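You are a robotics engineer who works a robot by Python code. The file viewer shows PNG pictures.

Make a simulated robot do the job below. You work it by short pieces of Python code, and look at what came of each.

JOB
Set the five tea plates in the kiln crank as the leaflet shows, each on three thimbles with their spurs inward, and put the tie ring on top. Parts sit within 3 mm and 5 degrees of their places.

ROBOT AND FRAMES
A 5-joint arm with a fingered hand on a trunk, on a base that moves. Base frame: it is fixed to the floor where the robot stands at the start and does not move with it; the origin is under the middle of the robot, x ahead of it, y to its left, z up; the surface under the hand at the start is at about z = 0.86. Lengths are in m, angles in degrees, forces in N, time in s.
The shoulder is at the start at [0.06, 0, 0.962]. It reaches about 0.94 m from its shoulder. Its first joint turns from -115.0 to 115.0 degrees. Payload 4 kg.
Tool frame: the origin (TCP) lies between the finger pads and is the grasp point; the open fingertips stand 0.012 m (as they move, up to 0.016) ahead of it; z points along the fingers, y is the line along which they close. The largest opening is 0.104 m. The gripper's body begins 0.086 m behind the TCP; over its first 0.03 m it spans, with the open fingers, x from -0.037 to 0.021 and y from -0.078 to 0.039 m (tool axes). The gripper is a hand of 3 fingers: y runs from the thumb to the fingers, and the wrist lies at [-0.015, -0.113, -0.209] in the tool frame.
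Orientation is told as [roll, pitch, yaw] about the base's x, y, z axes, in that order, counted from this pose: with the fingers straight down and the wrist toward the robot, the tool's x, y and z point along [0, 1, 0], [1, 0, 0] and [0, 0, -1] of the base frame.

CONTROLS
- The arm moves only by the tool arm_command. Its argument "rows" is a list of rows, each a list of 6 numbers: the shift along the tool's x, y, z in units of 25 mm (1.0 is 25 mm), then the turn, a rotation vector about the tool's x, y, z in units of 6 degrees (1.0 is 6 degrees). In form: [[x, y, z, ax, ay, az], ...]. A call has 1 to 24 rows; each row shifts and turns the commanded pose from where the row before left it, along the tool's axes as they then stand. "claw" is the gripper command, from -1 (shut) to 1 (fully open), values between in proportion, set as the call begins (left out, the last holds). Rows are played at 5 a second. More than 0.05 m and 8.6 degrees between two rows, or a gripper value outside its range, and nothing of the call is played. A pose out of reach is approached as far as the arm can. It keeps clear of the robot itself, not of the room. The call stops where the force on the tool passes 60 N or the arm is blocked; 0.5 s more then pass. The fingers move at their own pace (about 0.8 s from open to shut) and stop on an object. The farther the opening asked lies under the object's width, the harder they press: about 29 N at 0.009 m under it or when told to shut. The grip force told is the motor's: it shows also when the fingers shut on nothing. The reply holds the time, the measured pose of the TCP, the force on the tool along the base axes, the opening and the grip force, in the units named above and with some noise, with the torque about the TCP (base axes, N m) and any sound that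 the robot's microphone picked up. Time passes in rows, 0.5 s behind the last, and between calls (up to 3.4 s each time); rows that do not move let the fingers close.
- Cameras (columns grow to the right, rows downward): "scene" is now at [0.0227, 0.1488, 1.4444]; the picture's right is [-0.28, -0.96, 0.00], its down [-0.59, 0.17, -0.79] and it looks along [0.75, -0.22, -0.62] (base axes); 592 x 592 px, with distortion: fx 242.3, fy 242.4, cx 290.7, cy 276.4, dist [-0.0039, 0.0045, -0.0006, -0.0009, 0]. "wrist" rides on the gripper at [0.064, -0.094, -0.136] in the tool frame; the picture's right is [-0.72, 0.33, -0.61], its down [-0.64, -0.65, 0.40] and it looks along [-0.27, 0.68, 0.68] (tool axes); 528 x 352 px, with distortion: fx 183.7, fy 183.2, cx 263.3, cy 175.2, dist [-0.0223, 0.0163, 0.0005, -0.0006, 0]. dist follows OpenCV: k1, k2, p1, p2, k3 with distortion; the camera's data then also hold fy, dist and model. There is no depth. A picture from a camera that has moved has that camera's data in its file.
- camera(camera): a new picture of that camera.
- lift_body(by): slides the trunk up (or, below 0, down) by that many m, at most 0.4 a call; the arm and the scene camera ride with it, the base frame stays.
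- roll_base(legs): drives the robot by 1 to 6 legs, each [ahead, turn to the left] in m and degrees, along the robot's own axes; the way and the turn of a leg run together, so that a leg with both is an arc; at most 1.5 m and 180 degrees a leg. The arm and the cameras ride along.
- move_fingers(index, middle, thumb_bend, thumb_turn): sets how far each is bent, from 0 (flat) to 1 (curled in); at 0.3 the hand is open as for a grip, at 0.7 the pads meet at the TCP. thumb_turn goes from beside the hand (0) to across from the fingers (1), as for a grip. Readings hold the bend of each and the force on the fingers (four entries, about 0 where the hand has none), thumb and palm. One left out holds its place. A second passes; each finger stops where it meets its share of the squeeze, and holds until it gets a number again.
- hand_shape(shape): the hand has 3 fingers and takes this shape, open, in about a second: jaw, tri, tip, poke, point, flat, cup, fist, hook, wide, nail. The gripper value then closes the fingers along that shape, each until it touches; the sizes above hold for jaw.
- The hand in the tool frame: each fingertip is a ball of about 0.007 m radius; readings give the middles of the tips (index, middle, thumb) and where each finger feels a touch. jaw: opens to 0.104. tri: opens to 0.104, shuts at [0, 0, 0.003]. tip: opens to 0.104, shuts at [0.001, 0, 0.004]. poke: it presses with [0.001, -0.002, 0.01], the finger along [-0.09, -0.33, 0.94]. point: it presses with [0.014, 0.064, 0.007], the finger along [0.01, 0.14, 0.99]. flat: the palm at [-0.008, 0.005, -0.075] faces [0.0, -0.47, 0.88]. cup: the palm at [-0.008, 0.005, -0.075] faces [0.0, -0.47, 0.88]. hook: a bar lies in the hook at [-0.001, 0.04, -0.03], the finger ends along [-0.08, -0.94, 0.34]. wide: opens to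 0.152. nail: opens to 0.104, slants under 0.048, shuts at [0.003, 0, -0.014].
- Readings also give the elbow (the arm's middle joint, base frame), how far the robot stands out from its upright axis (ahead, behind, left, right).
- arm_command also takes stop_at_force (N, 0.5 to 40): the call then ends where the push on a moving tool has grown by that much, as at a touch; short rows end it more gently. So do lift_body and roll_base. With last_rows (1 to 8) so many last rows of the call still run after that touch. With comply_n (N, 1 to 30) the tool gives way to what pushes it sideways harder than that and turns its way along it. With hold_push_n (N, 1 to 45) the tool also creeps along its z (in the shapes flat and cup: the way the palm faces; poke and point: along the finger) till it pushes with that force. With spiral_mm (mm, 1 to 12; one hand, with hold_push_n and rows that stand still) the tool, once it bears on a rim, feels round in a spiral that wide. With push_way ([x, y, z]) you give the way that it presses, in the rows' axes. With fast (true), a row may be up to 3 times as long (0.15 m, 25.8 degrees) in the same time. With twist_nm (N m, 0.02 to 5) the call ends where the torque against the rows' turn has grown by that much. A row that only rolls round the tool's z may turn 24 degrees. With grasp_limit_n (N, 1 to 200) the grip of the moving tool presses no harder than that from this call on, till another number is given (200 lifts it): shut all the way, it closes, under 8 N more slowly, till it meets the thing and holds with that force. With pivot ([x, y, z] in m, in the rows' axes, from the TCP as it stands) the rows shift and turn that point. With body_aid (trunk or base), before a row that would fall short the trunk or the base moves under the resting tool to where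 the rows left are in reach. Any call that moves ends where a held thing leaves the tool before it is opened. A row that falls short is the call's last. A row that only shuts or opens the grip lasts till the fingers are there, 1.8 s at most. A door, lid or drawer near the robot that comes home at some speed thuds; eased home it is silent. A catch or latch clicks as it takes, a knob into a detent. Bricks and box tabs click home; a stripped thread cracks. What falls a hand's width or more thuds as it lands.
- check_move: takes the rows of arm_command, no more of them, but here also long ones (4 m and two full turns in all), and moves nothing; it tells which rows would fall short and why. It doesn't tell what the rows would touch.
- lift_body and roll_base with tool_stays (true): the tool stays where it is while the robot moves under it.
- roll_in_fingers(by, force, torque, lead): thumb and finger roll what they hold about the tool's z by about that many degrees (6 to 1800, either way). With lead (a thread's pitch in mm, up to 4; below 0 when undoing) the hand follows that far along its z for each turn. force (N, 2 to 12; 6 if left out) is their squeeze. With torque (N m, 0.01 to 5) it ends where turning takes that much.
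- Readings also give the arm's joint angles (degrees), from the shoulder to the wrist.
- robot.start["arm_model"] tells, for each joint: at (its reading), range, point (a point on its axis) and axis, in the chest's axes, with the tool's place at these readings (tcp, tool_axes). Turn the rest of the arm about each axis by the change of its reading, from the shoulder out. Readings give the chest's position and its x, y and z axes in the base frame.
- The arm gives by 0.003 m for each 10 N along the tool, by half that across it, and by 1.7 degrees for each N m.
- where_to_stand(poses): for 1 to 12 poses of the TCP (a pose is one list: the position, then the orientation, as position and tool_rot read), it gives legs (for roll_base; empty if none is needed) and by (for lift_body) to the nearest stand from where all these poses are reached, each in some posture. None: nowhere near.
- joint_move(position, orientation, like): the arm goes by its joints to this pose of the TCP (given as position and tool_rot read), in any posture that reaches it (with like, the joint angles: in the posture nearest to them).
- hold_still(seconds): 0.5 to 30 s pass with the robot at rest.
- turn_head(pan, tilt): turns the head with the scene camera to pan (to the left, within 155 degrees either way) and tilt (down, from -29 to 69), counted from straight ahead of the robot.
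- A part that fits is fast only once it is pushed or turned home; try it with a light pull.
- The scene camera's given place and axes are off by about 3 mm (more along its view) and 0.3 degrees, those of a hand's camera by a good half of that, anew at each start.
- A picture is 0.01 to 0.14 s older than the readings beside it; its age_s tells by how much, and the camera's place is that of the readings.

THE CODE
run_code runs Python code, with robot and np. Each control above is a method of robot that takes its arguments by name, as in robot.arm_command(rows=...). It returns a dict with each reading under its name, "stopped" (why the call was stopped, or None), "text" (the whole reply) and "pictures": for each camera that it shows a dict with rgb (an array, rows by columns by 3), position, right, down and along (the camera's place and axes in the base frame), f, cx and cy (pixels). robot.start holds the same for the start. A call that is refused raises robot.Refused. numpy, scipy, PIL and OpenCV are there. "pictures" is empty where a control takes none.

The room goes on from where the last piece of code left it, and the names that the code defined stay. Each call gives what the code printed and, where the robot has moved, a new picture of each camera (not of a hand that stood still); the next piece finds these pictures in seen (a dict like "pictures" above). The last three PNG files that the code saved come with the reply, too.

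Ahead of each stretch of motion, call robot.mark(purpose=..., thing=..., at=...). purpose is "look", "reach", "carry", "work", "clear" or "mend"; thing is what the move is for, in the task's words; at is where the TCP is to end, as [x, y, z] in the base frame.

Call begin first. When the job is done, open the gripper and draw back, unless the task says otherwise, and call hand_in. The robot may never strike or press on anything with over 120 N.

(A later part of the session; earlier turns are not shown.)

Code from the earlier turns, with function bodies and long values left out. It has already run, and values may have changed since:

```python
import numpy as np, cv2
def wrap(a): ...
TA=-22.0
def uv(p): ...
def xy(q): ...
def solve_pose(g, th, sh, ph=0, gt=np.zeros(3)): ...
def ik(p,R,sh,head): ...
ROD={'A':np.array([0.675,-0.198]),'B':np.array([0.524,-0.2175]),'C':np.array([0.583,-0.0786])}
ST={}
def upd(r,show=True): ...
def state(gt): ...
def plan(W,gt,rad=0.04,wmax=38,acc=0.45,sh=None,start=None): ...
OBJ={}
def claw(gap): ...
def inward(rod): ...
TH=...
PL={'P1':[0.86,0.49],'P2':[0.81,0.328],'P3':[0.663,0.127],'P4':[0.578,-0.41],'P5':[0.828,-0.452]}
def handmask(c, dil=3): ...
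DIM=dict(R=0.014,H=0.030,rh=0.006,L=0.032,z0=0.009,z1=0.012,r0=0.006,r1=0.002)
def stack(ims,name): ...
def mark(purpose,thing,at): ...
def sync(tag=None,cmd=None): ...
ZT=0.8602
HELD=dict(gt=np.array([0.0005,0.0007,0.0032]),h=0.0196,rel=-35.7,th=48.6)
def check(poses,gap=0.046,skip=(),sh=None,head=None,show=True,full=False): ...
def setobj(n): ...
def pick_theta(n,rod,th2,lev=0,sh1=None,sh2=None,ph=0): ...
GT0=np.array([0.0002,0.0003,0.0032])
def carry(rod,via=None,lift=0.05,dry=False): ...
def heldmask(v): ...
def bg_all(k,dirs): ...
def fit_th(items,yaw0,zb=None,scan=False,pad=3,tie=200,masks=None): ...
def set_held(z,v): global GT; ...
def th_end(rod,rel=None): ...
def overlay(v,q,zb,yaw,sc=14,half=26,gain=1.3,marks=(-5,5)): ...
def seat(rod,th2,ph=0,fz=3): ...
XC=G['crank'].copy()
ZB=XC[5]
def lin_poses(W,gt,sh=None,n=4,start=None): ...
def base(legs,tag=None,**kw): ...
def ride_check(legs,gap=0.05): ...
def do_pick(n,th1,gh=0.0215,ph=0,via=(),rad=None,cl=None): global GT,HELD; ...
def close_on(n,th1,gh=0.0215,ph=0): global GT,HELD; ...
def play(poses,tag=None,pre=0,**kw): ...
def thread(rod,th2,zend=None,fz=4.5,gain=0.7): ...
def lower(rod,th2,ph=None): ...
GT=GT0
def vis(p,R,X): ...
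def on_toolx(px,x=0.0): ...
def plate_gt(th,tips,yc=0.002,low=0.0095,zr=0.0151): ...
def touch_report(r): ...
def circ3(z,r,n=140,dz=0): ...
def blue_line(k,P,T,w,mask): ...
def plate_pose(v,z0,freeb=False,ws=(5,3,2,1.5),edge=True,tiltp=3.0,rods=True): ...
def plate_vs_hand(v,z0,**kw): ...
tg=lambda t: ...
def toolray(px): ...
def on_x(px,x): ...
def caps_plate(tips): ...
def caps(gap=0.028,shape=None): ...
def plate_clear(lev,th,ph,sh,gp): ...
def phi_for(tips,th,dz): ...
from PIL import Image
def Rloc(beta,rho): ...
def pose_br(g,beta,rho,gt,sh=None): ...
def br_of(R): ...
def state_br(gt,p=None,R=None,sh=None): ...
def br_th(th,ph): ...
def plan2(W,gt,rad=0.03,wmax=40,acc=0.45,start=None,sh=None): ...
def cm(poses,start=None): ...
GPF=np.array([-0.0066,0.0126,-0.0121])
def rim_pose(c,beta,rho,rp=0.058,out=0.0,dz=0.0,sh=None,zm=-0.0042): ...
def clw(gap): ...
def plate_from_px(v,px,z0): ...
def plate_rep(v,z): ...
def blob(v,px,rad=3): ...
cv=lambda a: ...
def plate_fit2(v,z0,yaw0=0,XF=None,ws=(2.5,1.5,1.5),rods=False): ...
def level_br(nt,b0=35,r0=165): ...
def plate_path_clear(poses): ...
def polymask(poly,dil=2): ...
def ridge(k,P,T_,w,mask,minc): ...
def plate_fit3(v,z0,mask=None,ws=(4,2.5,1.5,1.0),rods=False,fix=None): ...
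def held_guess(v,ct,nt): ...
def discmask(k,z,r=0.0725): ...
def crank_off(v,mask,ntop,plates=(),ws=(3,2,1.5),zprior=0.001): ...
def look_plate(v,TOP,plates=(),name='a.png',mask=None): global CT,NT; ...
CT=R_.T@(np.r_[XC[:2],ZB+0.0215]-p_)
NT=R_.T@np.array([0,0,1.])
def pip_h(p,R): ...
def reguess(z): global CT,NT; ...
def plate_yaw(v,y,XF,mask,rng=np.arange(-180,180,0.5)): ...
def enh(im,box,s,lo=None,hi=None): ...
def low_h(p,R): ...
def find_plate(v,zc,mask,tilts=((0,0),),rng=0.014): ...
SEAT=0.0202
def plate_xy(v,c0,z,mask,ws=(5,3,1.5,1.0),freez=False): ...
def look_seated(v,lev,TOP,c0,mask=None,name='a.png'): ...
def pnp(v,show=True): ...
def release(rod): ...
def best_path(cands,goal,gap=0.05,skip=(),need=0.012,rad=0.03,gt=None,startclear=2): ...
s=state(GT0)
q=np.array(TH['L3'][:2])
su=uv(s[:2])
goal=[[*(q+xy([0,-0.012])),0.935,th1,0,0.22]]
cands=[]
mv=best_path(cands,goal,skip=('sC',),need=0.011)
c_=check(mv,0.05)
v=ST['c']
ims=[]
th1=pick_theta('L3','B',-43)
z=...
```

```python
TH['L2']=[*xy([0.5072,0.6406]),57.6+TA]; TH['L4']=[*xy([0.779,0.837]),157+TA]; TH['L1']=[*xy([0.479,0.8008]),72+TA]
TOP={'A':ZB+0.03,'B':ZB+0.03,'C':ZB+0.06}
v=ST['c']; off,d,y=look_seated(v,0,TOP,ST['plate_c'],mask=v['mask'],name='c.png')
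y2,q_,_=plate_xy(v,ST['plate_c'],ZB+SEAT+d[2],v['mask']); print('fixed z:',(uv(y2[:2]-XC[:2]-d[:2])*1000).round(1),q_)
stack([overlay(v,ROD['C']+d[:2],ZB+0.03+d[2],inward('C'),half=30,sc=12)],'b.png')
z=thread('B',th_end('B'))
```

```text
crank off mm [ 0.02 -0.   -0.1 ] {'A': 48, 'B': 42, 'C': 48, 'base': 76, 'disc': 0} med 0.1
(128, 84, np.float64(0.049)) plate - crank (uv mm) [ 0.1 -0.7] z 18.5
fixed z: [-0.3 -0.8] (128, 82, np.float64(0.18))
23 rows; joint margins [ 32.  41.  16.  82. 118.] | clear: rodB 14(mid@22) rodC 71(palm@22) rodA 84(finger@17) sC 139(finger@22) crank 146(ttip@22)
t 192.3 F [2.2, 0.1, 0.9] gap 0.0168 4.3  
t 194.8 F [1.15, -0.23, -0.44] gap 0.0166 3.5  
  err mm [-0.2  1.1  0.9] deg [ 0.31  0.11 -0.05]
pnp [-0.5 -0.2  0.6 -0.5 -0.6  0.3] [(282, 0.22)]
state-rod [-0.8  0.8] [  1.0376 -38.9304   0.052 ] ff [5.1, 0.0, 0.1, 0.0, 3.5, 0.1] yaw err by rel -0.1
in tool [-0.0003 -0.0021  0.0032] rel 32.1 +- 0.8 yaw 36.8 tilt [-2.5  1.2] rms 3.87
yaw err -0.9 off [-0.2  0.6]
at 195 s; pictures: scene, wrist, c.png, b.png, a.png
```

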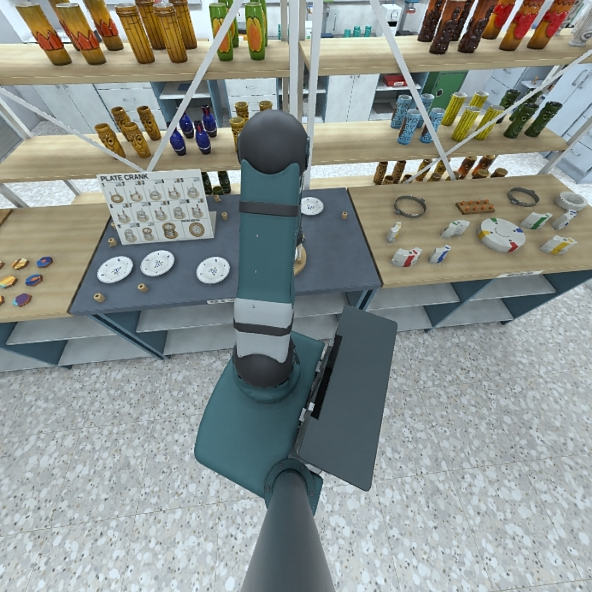

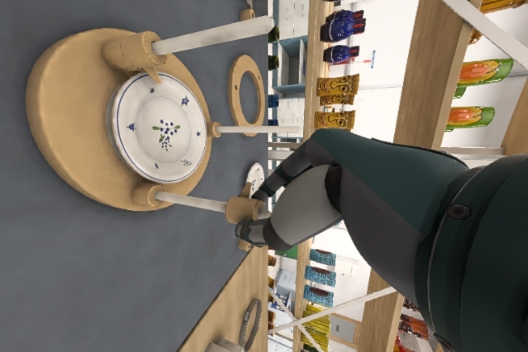

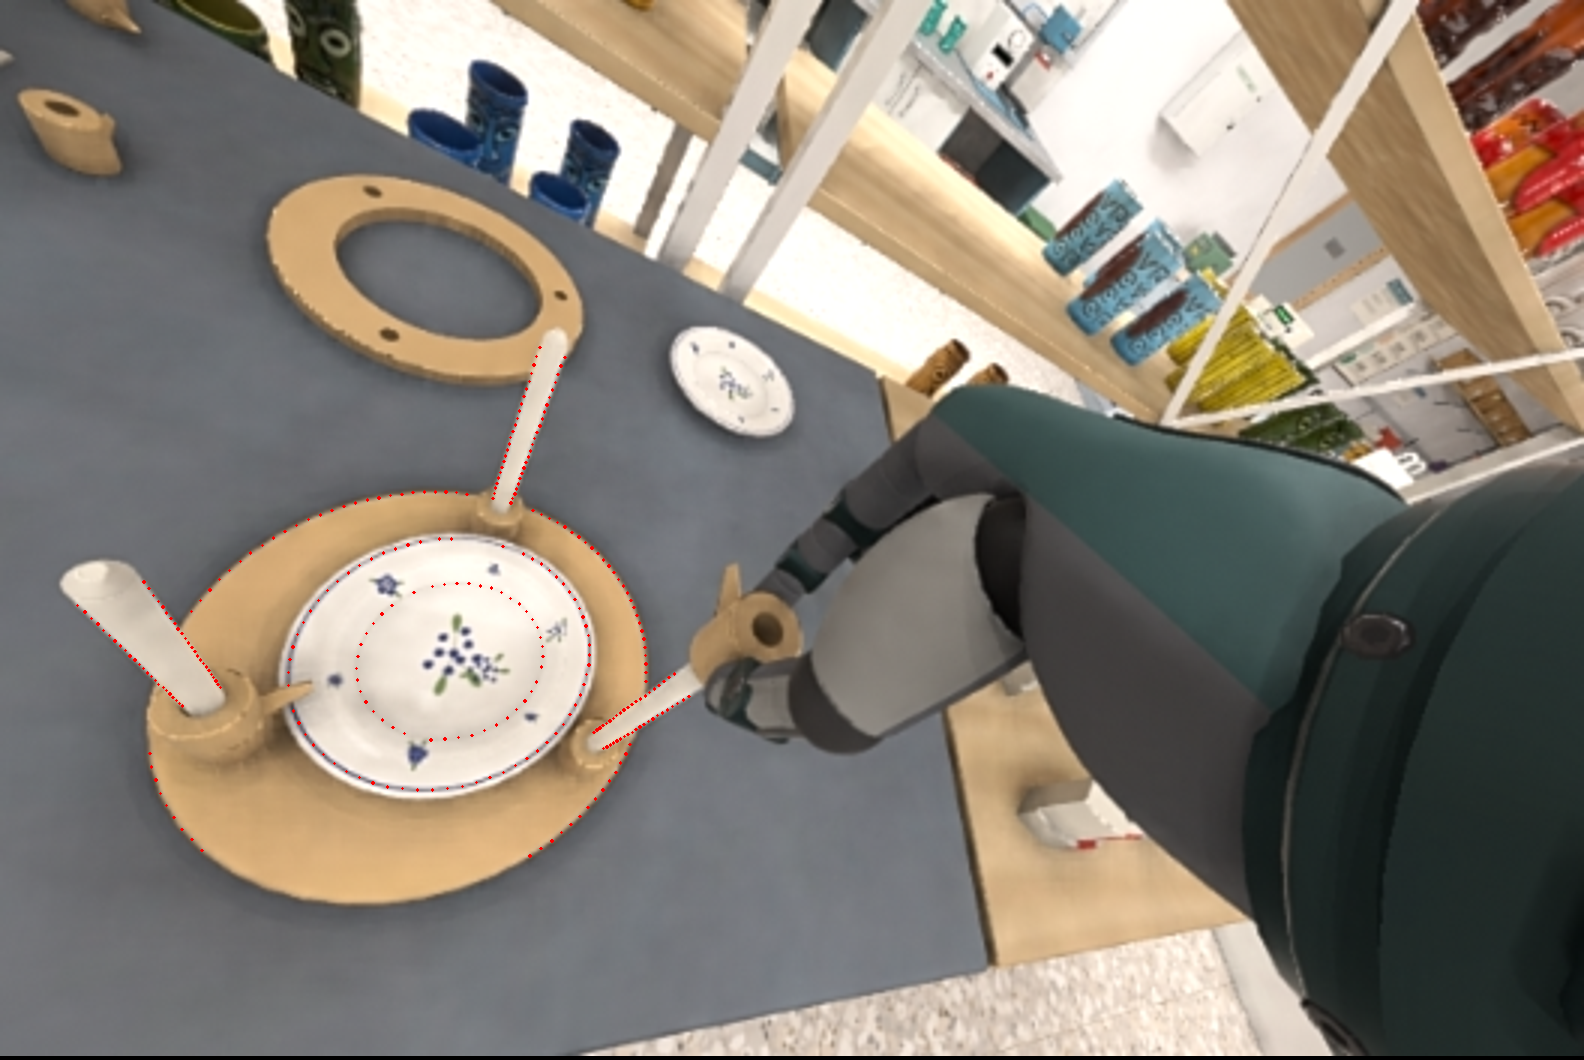

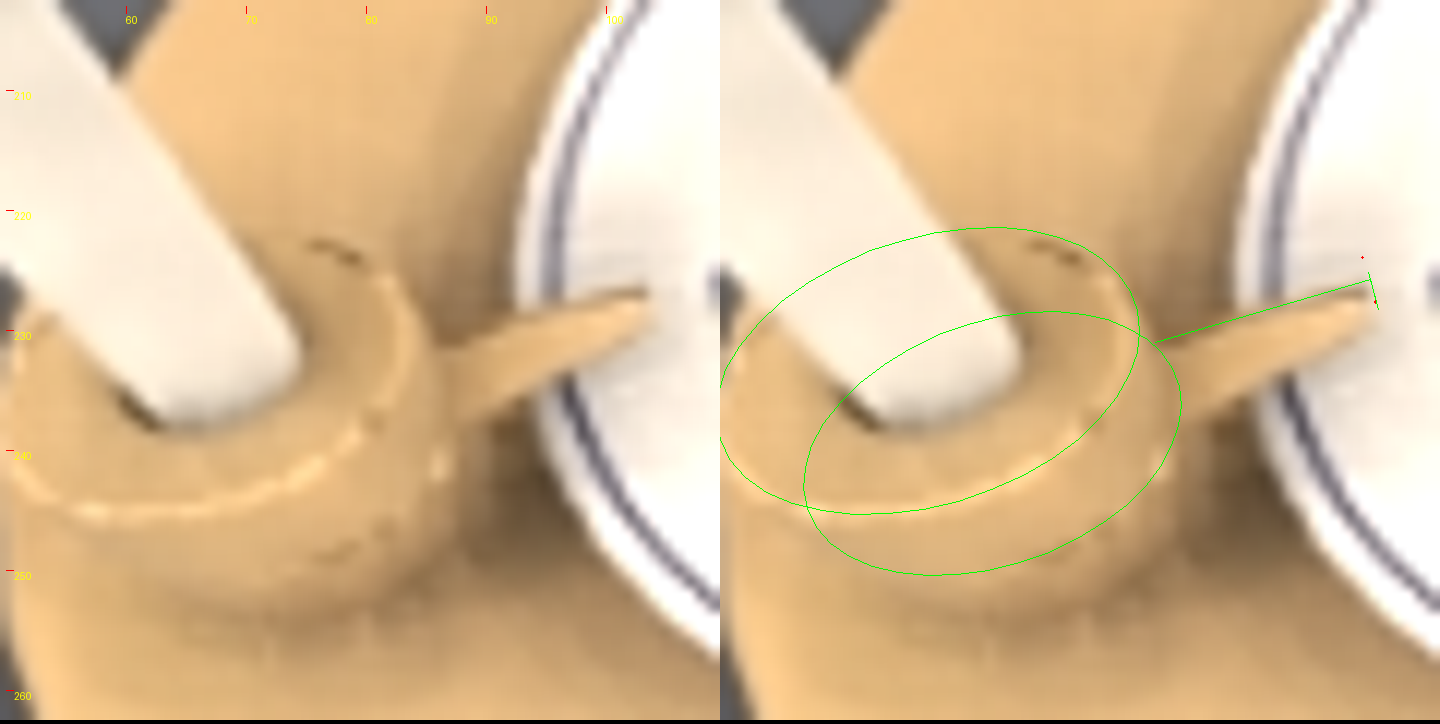

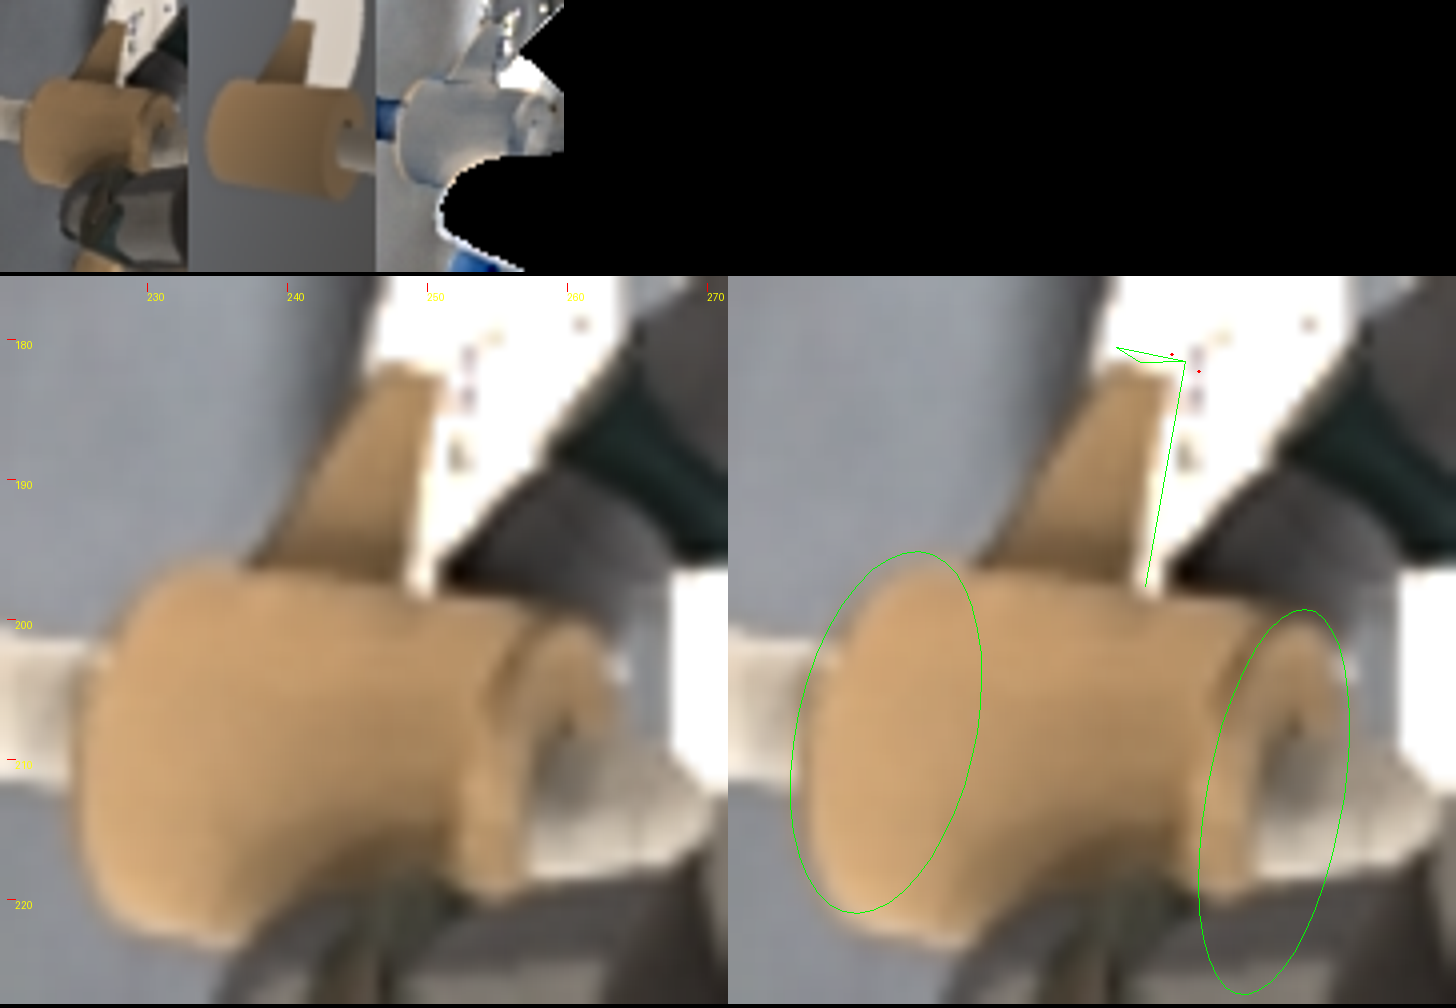

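```python
ST['plate_c']=XC[:2]+xy([0.0002,-0.001]); SEAT=0.0196
z=lower('B',th_end('B'))
```

```text
8 rows; joint margins [ 37.  49.  16.  70. 118.] | clear: rodB 6(mid@4) crank 51(ttip@7) rodC 61(palm@3) sC 71(finger@7) table 73(ttip@7)
t 196.8 F [0.1, 0.7, -0.1] gap 0.0166 3.3  
  err mm [ 0.9 -0.1 -1. ] deg [ 0.38  0.08 -0.13]
t 198.3 F [0.6, 1.1, 0.5] gap 0.0166 3.5 STOP stopped in row 5: the force on the tool changed by as much as was aske 
  err mm [0.7 0.1 4.4] deg [-0.08 -0.21  0.05]
pnp [-0.7 -0.3 -0.3  0.6 -0.2  0. ] [(141, 0.32)]
seat: state-rod [-0.  -0.2] z-zs mm -0.9 [-39.3082  -0.2139] yaw err by rel 0.0
B off mm [-0.5 -0.3] zb 0.9117 yaw err -2.3 +- 1.2 tilt [-0.3  0.2] rms 4.0
at 198 s; pictures: scene, wrist, a.png
```

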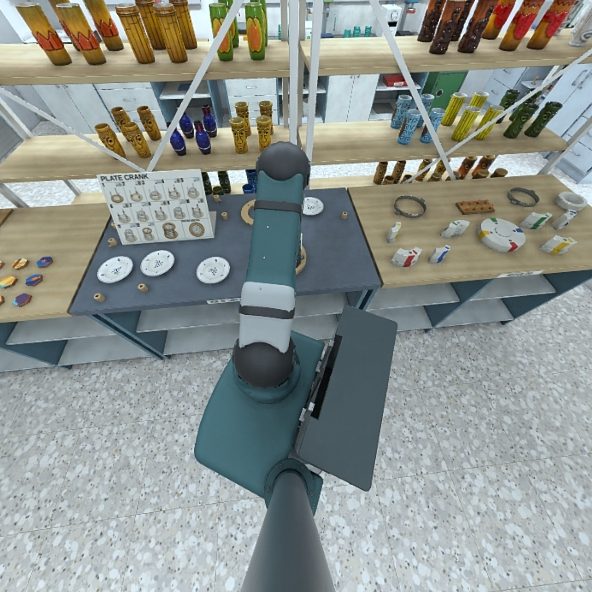

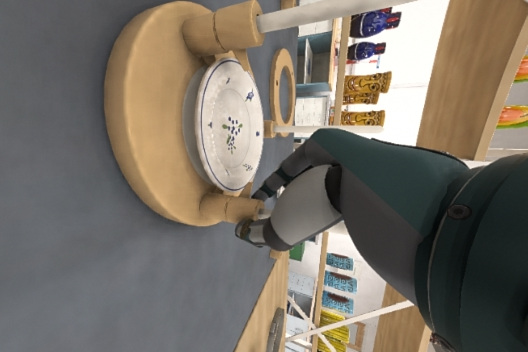

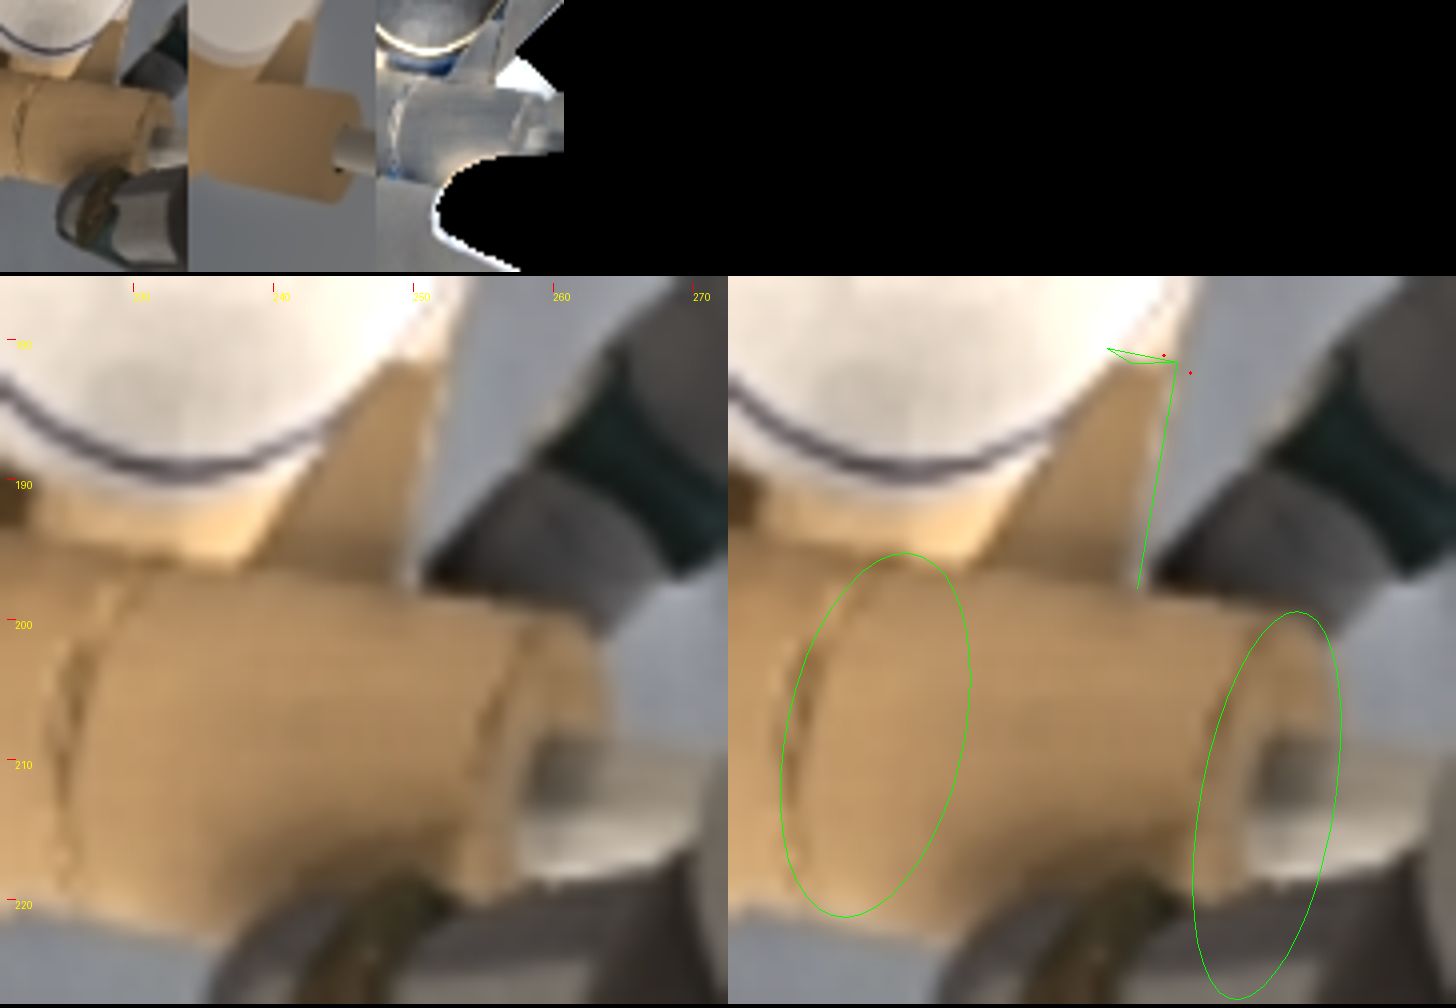

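```python
import inspect, time
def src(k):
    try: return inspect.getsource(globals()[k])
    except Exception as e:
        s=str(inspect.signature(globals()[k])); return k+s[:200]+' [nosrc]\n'
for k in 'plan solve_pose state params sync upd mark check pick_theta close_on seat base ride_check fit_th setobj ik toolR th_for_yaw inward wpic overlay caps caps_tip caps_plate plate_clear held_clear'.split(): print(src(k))
```

```text
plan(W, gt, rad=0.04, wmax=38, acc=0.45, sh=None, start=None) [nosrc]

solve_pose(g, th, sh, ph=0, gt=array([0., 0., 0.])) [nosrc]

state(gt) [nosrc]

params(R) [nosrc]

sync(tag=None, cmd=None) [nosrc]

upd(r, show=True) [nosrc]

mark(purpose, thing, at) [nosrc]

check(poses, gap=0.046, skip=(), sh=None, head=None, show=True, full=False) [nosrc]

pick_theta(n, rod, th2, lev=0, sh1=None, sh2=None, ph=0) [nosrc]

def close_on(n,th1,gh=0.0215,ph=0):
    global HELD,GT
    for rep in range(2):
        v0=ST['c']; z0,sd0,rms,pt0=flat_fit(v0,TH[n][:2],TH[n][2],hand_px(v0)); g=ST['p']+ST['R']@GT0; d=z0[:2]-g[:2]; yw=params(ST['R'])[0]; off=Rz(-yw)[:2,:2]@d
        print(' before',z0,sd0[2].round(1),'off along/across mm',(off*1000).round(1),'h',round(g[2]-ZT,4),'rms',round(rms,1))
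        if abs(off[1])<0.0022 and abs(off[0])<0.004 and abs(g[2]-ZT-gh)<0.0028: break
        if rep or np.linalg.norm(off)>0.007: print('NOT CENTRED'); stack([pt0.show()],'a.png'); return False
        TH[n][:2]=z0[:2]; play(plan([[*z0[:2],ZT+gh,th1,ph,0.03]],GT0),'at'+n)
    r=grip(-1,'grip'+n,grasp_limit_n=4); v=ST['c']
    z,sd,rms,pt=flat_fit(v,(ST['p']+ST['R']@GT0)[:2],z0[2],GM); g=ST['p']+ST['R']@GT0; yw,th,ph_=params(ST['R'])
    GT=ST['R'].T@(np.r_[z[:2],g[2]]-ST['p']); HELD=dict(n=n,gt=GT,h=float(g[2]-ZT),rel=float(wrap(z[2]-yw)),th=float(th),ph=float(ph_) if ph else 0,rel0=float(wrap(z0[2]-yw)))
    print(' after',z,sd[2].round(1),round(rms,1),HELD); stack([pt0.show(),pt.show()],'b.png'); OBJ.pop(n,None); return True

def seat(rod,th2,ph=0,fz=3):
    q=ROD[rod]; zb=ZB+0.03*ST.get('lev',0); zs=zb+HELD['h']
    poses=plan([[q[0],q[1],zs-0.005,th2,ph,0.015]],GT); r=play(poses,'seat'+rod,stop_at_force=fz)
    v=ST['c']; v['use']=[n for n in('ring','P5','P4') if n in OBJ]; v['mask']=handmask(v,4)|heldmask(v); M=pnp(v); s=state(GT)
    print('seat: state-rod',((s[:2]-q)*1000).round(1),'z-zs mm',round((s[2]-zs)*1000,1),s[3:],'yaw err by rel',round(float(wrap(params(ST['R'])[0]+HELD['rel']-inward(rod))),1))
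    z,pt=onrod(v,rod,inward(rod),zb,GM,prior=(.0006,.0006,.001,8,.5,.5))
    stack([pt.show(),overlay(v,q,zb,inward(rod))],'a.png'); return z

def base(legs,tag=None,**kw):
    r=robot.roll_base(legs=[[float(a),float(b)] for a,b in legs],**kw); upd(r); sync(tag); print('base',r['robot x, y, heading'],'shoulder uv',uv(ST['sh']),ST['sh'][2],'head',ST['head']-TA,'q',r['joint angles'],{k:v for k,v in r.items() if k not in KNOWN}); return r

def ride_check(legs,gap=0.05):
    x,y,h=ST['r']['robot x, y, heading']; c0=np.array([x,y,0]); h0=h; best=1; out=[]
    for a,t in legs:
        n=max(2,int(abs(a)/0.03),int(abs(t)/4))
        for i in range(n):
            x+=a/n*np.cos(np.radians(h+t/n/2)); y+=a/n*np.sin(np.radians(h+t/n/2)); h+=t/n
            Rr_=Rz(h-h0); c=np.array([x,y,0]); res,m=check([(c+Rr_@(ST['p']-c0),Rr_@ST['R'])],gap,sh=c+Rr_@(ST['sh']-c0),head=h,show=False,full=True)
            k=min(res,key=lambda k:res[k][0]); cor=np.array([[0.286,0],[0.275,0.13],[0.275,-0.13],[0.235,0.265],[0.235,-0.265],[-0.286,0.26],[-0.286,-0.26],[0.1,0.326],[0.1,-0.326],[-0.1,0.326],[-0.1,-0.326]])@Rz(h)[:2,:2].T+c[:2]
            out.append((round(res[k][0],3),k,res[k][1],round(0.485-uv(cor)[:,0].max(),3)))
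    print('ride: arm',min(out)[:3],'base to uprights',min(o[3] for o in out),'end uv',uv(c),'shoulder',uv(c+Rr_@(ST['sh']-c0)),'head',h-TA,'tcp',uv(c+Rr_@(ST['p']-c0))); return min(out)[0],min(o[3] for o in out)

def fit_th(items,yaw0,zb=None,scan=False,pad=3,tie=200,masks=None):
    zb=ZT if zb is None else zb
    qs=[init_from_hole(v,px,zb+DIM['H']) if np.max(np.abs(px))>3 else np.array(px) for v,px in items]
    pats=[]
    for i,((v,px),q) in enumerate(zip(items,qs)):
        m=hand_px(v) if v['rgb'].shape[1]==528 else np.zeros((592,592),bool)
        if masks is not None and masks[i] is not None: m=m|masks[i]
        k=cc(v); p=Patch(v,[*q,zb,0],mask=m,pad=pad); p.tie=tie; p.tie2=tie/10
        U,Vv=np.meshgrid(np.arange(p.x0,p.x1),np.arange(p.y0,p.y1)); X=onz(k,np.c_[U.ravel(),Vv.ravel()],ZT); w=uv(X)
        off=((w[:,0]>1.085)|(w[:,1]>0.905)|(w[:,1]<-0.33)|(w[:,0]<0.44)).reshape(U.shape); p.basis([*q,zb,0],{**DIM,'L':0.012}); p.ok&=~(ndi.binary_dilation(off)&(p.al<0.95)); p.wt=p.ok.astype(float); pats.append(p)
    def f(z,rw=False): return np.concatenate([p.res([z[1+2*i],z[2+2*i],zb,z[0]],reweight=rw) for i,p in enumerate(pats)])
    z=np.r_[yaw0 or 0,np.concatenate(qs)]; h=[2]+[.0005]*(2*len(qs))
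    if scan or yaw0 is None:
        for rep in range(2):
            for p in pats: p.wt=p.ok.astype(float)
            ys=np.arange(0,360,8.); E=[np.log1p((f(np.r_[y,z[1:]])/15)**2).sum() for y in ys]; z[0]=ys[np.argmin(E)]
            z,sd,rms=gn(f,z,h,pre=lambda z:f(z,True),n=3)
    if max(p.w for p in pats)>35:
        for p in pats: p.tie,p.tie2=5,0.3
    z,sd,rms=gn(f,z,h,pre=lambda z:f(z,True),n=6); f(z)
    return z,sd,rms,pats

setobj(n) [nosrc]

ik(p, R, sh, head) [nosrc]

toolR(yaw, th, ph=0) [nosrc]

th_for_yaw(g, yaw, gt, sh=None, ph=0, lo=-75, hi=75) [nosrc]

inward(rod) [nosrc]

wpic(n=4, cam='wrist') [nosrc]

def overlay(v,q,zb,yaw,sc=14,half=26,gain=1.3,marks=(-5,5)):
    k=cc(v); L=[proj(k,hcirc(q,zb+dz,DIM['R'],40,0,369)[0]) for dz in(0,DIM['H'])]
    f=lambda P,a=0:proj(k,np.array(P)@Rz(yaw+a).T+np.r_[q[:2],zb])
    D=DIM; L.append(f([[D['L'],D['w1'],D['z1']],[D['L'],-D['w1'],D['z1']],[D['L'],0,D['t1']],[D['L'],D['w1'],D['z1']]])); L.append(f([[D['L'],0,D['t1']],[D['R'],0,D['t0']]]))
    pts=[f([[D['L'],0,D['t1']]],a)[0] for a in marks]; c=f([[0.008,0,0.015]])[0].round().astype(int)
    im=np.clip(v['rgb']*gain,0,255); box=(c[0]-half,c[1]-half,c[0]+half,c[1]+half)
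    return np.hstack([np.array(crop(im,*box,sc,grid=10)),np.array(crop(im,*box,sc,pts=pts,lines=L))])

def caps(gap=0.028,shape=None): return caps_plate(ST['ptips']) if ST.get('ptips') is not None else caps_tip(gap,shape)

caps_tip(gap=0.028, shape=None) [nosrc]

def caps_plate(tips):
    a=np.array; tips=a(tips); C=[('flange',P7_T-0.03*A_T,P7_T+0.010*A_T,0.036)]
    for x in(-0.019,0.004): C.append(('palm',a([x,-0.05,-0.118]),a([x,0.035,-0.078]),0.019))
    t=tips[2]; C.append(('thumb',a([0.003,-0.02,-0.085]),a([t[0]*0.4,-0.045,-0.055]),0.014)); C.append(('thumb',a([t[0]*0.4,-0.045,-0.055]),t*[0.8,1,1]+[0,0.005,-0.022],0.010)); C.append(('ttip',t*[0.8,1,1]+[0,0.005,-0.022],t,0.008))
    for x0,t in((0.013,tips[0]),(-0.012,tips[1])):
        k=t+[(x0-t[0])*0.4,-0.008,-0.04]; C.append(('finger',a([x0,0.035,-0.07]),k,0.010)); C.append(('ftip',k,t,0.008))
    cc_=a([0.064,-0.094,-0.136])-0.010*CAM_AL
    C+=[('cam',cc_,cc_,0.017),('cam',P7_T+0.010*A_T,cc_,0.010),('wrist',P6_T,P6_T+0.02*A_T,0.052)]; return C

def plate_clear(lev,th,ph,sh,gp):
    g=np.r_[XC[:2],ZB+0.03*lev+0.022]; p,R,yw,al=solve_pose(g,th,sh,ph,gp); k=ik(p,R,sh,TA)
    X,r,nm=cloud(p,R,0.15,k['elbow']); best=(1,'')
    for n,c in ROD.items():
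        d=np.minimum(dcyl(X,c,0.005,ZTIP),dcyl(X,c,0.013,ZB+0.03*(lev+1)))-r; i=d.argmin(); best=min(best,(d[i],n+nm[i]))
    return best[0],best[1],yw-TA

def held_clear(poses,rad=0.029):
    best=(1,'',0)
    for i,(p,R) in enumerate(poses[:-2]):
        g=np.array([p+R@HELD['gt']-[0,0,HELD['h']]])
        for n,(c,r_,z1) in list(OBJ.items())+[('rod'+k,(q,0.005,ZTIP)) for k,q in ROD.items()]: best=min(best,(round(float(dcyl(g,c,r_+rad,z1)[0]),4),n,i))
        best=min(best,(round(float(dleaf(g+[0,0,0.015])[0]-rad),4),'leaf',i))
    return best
at 198 s; pictures: none, as the robot has not moved
```

```python
print('OBJ',{k:[np.round(x,4) for x in v] for k,v in OBJ.items()})
print('TH',{k:np.round(v,4) for k,v in TH.items()})
print('PL',PL); print('ROD',ROD); print('DIM',DIM); print('GT0',GT0,'GT',GT,'HELD',HELD); print('CT',CT,'NT',NT,'GPF',GPF)
print(ST['r']['text'])
print(ST['sh'],ST['head'],ST['plate_top'],ST['plate_c'])
from PIL import Image
Image.fromarray(seen['scene']['rgb']).resize((1184,1184),Image.LANCZOS).save('s.png')
Image.fromarray(seen['wrist']['rgb']).resize((1056,704),Image.LANCZOS).save('w.png')
```

```text
OBJ {'T4': [array([ 0.6767, -0.5661]), np.float64(0.02), np.float64(0.89)], 'L1': [array([0.743 , 0.5628]), np.float64(0.02), np.float64(0.89)], 'L2': [array([0.7092, 0.4041]), np.float64(0.02), np.float64(0.89)], 'L4': [array([1.0338, 0.4839]), np.float64(0.02), np.float64(0.89)], 'L5': [array([1.1401, 0.4594]), np.float64(0.02), np.float64(0.89)], 'M2': [array([ 0.9596, -0.0329]), np.float64(0.02), np.float64(0.89)], 'M3': [array([ 1.1118, -0.0404]), np.float64(0.02), np.float64(0.89)], 'P1': [array([0.8642, 0.4923]), np.float64(0.072), np.float64(0.877)], 'P2': [array([0.8148, 0.3264]), np.float64(0.072), np.float64(0.877)], 'P3': [array([0.6647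, 0.1241]), np.float64(0.072), np.float64(0.877)], 'P5': [array([ 0.8261, -0.4543]), np.float64(0.072), np.float64(0.877)], 'ring': [array([ 0.9119, -0.2112]), np.float64(0.105), np.float64(0.872)], 'crank': [array([ 0.5917, -0.1679]), np.float64(0.11), np.float64(0.882)], 'M4': [array([1.1395, 0.0551]), np.float64(0.02), np.float64(0.89)], 'sC': [array([ 0.5803, -0.0818]), np.float64(0.014), np.float64(0.9419)], 'mould': [array([ 0.33, -0.63]), np.float64(0.06), np.float64(0.97)], 'sA': [array([ 0.672 , -0.2005]), np.float64(0.014), np.float64(0.9119)], 'sB': [array([ 0.5234, -0.2206]), np.float64(0.014), np.float64(0.9119)]}
Traceback (most recent call last):
  File "code144", line 2, in <module>
    print('TH',{k:np.round(v,4) for k,v in TH.items()})
                  ~~~~~~~~^^^^^
TypeError: unsupported operand type(s) for *: 'NoneType' and 'float'
at 198 s; pictures: none, as the robot has not moved
```

```python
print('TH',TH)
print('PL',PL); print('ROD',ROD); print('DIM',DIM); print('GT0',GT0,'GT',GT,'HELD',HELD); print('CT',CT,'NT',NT,'GPF',GPF)
print(ST['r']['text'])
print(ST['sh'],ST['head'],ST['plate_top'],ST['plate_c'])
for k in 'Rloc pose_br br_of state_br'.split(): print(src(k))
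from PIL import Image
Image.fromarray(seen['scene']['rgb']).resize((1184,1184),Image.LANCZOS).save('s.png')
Image.fromarray(seen['wrist']['rgb']).resize((1056,704),Image.LANCZOS).save('w.png')
```

```text
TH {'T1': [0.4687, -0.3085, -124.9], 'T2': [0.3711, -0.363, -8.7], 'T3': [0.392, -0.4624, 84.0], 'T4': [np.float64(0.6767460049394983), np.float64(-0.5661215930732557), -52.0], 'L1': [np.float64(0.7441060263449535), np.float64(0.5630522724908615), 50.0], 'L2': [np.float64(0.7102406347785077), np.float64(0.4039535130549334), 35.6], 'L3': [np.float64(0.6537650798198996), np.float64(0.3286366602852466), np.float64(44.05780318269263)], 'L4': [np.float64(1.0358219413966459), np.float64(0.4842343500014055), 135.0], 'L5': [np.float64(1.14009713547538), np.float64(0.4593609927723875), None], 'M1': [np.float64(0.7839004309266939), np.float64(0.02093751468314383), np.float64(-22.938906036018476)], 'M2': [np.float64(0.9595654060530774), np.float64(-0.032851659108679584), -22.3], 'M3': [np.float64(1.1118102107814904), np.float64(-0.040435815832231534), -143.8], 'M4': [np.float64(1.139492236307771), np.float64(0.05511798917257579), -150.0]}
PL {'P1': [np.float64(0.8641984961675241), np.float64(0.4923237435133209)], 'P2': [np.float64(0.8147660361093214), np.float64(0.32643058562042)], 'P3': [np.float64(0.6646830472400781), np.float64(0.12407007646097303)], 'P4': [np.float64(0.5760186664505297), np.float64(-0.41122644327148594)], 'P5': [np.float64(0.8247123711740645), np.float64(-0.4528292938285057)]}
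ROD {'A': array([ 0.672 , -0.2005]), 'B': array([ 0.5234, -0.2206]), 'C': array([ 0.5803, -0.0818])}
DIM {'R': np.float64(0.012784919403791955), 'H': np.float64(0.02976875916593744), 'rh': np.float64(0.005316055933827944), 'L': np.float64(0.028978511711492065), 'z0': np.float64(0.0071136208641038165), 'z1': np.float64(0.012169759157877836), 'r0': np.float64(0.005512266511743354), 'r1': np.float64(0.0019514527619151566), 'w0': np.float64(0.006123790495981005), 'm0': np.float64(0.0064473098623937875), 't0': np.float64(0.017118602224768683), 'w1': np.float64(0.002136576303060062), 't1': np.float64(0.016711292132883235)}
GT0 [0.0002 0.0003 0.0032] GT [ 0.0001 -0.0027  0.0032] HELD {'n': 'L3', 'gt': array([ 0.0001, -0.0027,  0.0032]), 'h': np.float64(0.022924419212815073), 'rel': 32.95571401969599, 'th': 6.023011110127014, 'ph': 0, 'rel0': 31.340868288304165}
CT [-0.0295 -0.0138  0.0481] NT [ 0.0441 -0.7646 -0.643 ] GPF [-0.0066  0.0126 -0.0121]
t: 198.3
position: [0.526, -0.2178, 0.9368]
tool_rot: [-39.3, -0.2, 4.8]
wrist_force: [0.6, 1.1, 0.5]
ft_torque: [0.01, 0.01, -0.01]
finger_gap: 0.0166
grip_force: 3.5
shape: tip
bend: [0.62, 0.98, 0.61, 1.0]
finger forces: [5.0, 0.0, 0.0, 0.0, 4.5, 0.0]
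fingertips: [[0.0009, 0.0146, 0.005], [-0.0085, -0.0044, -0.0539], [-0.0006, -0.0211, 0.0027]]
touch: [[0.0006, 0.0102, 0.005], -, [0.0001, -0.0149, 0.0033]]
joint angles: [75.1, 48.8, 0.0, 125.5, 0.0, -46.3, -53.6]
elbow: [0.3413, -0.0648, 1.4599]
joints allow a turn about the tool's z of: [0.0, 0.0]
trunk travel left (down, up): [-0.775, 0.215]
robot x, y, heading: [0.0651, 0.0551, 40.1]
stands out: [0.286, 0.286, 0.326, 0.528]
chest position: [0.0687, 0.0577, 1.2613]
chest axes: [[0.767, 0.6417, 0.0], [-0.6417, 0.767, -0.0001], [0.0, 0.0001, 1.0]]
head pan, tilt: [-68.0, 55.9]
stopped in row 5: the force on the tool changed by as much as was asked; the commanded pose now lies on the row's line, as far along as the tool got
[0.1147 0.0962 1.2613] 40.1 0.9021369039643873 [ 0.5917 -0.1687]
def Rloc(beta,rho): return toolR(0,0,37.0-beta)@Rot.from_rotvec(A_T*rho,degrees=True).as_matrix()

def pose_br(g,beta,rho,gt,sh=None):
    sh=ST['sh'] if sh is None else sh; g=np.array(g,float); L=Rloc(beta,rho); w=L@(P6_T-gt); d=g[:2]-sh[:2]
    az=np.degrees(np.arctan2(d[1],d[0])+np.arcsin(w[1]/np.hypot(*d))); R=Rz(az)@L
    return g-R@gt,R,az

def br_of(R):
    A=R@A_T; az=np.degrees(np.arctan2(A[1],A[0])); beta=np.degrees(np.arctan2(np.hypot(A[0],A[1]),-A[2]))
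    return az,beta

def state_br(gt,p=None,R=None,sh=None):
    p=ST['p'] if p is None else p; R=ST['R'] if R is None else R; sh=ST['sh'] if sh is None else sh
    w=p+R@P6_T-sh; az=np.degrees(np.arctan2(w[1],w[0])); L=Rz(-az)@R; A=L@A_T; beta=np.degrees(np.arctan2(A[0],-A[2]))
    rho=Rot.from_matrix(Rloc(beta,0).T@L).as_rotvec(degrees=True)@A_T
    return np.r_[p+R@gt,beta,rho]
at 198 s; pictures: s.png, w.png
```

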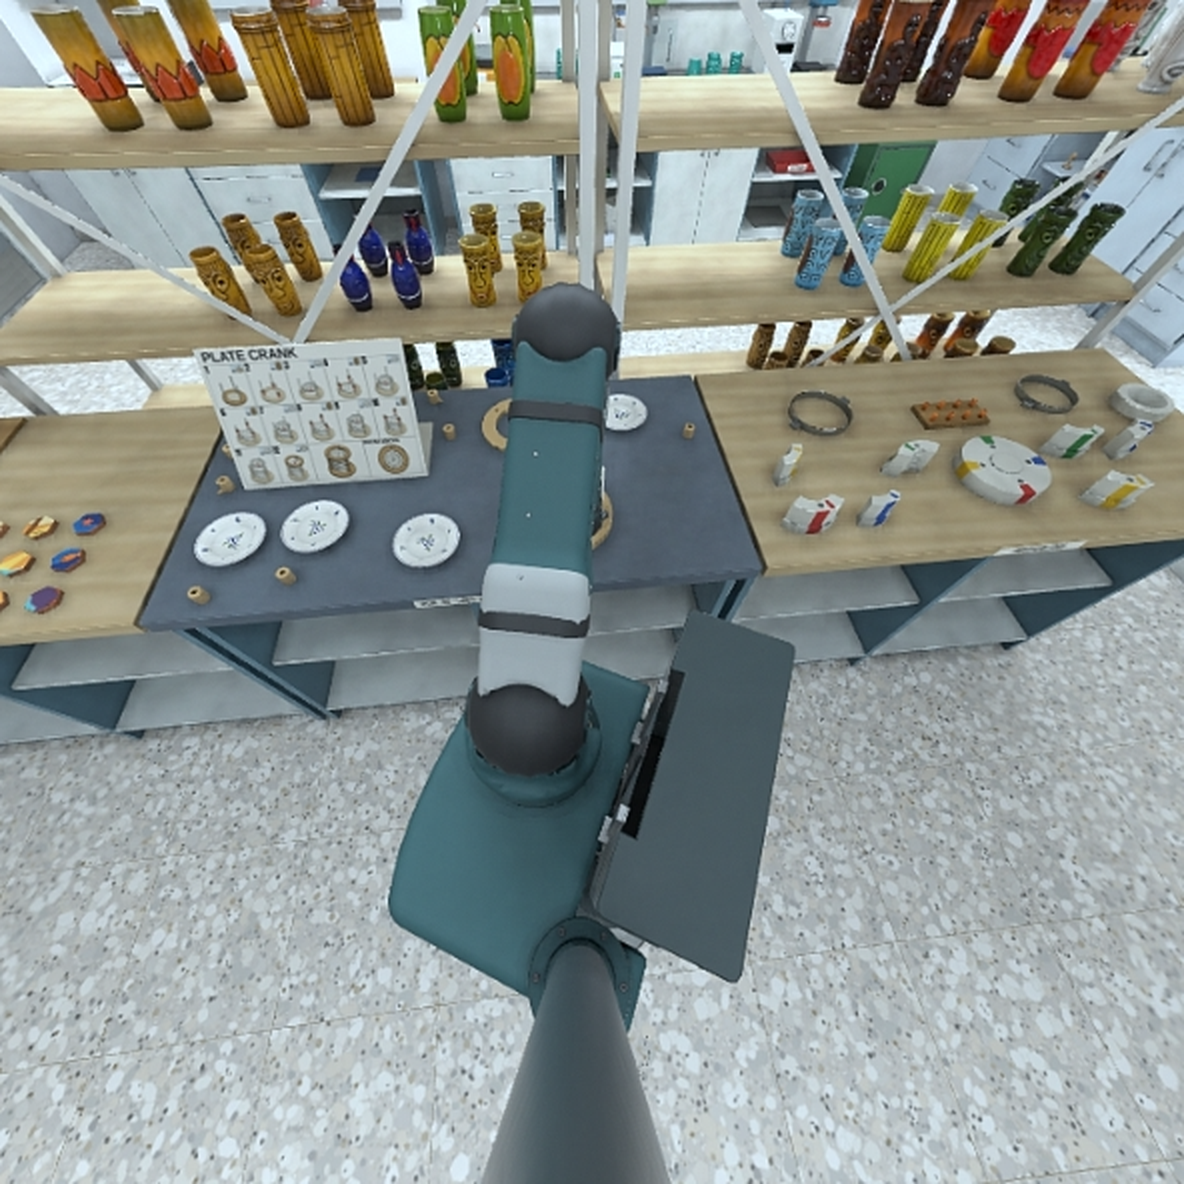

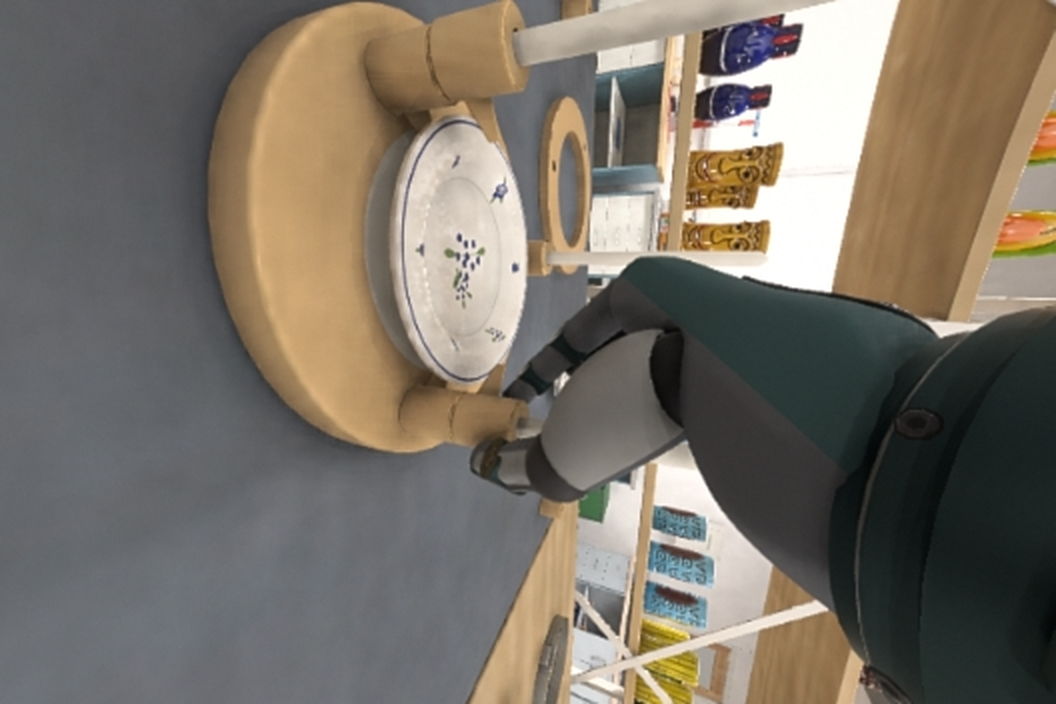

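```python
print(ik(ST['p'],ST['R'],ST['sh'],ST['head']))
print(check([(ST['p'],ST['R'])],0.026,skip=['rodB','sB'],show=False,full=True))
print(robot.start['arm_model'])
def shp(u,v,z=1.2613): return np.r_[xy([u,v]),z]
def feas(g,th,sh,head,gap,skip,ph=0,gt=None):
    gt=GT0 if gt is None else gt
    try: p,R,yw,al=solve_pose(np.array(g,float),th,sh,ph,gt)
    except Exception as e: return -1,'nopose',0
    rs,m=check([(p,R)],gap,skip=skip,sh=sh,head=head,show=False,full=True)
    if rs==-1: return -1,'ik',yw-TA
    if np.min(m)<1: return -1,'lim',yw-TA
    k=min(rs,key=lambda k:rs[k][0]); return rs[k][0],k+':'+str(rs[k][1]),yw-TA
OBJ['sB']=(ROD['B'].copy(),0.014,ZB+0.06)
g=np.r_[ROD['A'],ZB+0.03+0.023]
ths=np.arange(-65,66,5)
print('      ',' '.join('%3d'%t for t in ths))
for v in np.arange(-0.05,0.6,0.05):
    sh=shp(0.04+max(v-0.1,0)*0.18,v); row=[feas(g,t,sh,TA+80,0.05,['rodA','sA']) for t in ths]; row2=[feas(g,t,sh,TA+80,0.026,['sA']) for t in ths]
    print('%5.2f '%v,' '.join('%3d'%min(99,r[0]*1000) if r[0]>-0.5 else '  x' for r in row))
print('own rod',' '.join('%3d'%min(99,r[0]*1000) if r[0]>-0.5 else '  x' for r in [feas(g,t,shp(0.04,0.1),TA+80,0.026,['sA','rodB','rodC','sB','sC']) for t in ths]))
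```

```text
{'q': array([ 75.4769,  48.8094,   0.    , 125.4944,   0.    , -46.3001, -53.6431]), 'elbow': array([ 0.343 , -0.0659,  1.4567]), 'wrist': array([ 0.402 , -0.1078,  1.1075]), 'off': np.float64(0.17410283529907258)}
({'table': (np.float64(0.06582363448007678), 'ttip', 0), 'leaf': (np.float64(0.3749355135510431), 'finger', 0), 'shelf': (np.float64(0.5089421957331185), 'finger', 0), 'rodA': (np.float64(0.0878919788704853), 'finger', 0), 'rodB': (np.float64(0.0054321099820292314), 'mid', 0), 'rodC': (np.float64(0.06107794346467309), 'palm', 0), 'T4': (np.float64(0.34586702516162293), 'ftip', 0), 'L1': (np.float64(0.698541253247539), 'cam', 0), 'L2': (np.float64(0.545836134017288), 'cam', 0), 'L4': (np.float64(0.7724379180390858), 'palm', 0), 'L5': (np.float64(0.8212510671469636), 'palm', 0), 'M2': (np.float64(0.39605786818337263), 'finger', 0), 'M3': (np.float64(0.5366357843090552), 'finger', 0), 'P1': (np.float64(0.6439671719003629), 'palm', 0), 'P2': (np.float64(0.47701599466726896), 'palm', 0), 'P3': (np.float64(0.24334213846380015), 'finger', 0), 'P5': (np.float64(0.291488867148645), 'ftip', 0), 'ring': (np.float64(0.2421329307157215), 'finger', 0), 'crank': (np.float64(0.04402363448007674), 'ttip', 0), 'M4': (np.float64(0.5929380154693447), 'palm', 0), 'sC': (np.float64(0.06781434293283022), 'finger', 0), 'mould': (np.float64(0.3761935937892541), 'ttip', 0), 'sA': (np.float64(0.08897110802159429), 'finger', 0)}, array([ 36.5231,  66.8094,  21.5056,  68.6999, 118.3569]))
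{'at': [33.49, 0.66, 0.0, 107.06, 0.0, 35.28, 0.72], 'range': [[-112.0, 112.0], [-18.0, 155.0], [0.0, 0.0], [2.0, 147.0], [0.0, 0.0], [-115.0, 115.0], [-172.0, 172.0]], 'point': [[0.06, 0.0, -0.0999], [0.06, 0.0, 0.0001], [0.061, -0.0007, 0.1019], [0.0944, -0.0228, 0.339], [0.1941, -0.0887, 0.34], [0.3856, -0.2155, 0.2666], [0.4208, -0.2387, 0.2107]], 'axis': [[0.0, 0.0, -1.0], [0.5518, 0.834, 0.0], [0.0, 0.0, 0.0], [0.5518, 0.834, 0.0], [0.0, 0.0, 0.0], [0.5518, 0.834, 0.0], [0.5019, -0.332, -0.7987]], 'slides': [False, False, False, False, False, False, False], 'tcp': [0.489, -0.2652, 0.0575], 'tool_axes': [[0.5601, 0.8284, 0.0076], [0.8284, -0.5602, -0.0001], [0.0042, 0.0064, -1.0]]}
       -65 -60 -55 -50 -45 -40 -35 -30 -25 -20 -15 -10  -5   0   5  10  15  20  25  30  35  40  45  50  55  60  65
-0.05   19  17  14  11   8   5   2  -1  -4  -8 -16 -21 -13 -19 -18 -10  -2   5   1  -7 -17 -21 -21 -21 -21 -20 -18
 0.00   19  17  14  11   8   5   2  -1  -4  -8 -16 -21 -13 -19 -18 -10  -2   5   5  -2  -8 -10 -11 -11 -10  -9  -6
 0.05   14  14  14  11   8   5   2  -1  -4  -8 -16 -21 -13 -19 -18 -10  -2   5  11   4   0  -1  -1  -1   0   2   4
 0.10    3   4   5   7   8   5   2  -1  -4 -11 -16 -21 -13 -19 -18 -10  -2   5  11  12   9   8   8   9  11  13  15
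 0.15   -7  -6  -4  -3   0   3   2  -1 -11 -21 -16 -21 -13 -19 -18 -10  -2   5  11  14  17  17  18  19  15  13  15
 0.20  -18 -16 -15 -13  -9  -3  -3  -9 -13 -10 -16 -21 -13 -19 -18 -10  -2   5  11  14  17  19  21  15   8   4   4
 0.25  -28 -27 -26 -24 -17 -10 -14 -10  -4  -8 -16 -21 -13 -19 -18 -10  -2   5  11  14  16  15  16  14   5  -3  -6
 0.30  -39 -37 -37 -33 -22 -12  -5  -1  -4  -8 -16 -21 -13 -19 -18 -10  -2   5  11  11   7   4   5  10   5  -5 -15
 0.35  -30 -31 -33 -33 -21 -12  -3  -1  -4  -8 -16 -21 -13 -19 -18 -10  -2   5  11   4  -1  -5  -4   0   2  -4 -15
 0.40  -19 -21 -22 -23 -19 -11  -2  -1  -4  -8 -16 -21 -13 -19 -18   x   x   x   x   x   x   x   x   x   x   x   x
 0.45   -9 -10 -14 -17 -15   x   x   x   x   x   x   x   x   x   x   x   x   x   x   x   x   x   x   x   x   x   x
 0.50    x   x   x   x   x   x   x   x   x   x   x   x   x   x   x   x   x   x   x   x   x   x   x   x   x   x   x
 0.55    x   x   x   x   x   x   x   x   x   x   x   x   x   x   x   x   x   x   x   x   x   x   x   x   x   x   x
own rod   3   4   5   6   6   5   2  -1  -4 -11 -16 -21 -13 -19 -18 -10  -2   5   6   6   6   6   6   6   6   6   6
at 198 s; pictures: none, as the robot has not moved
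```

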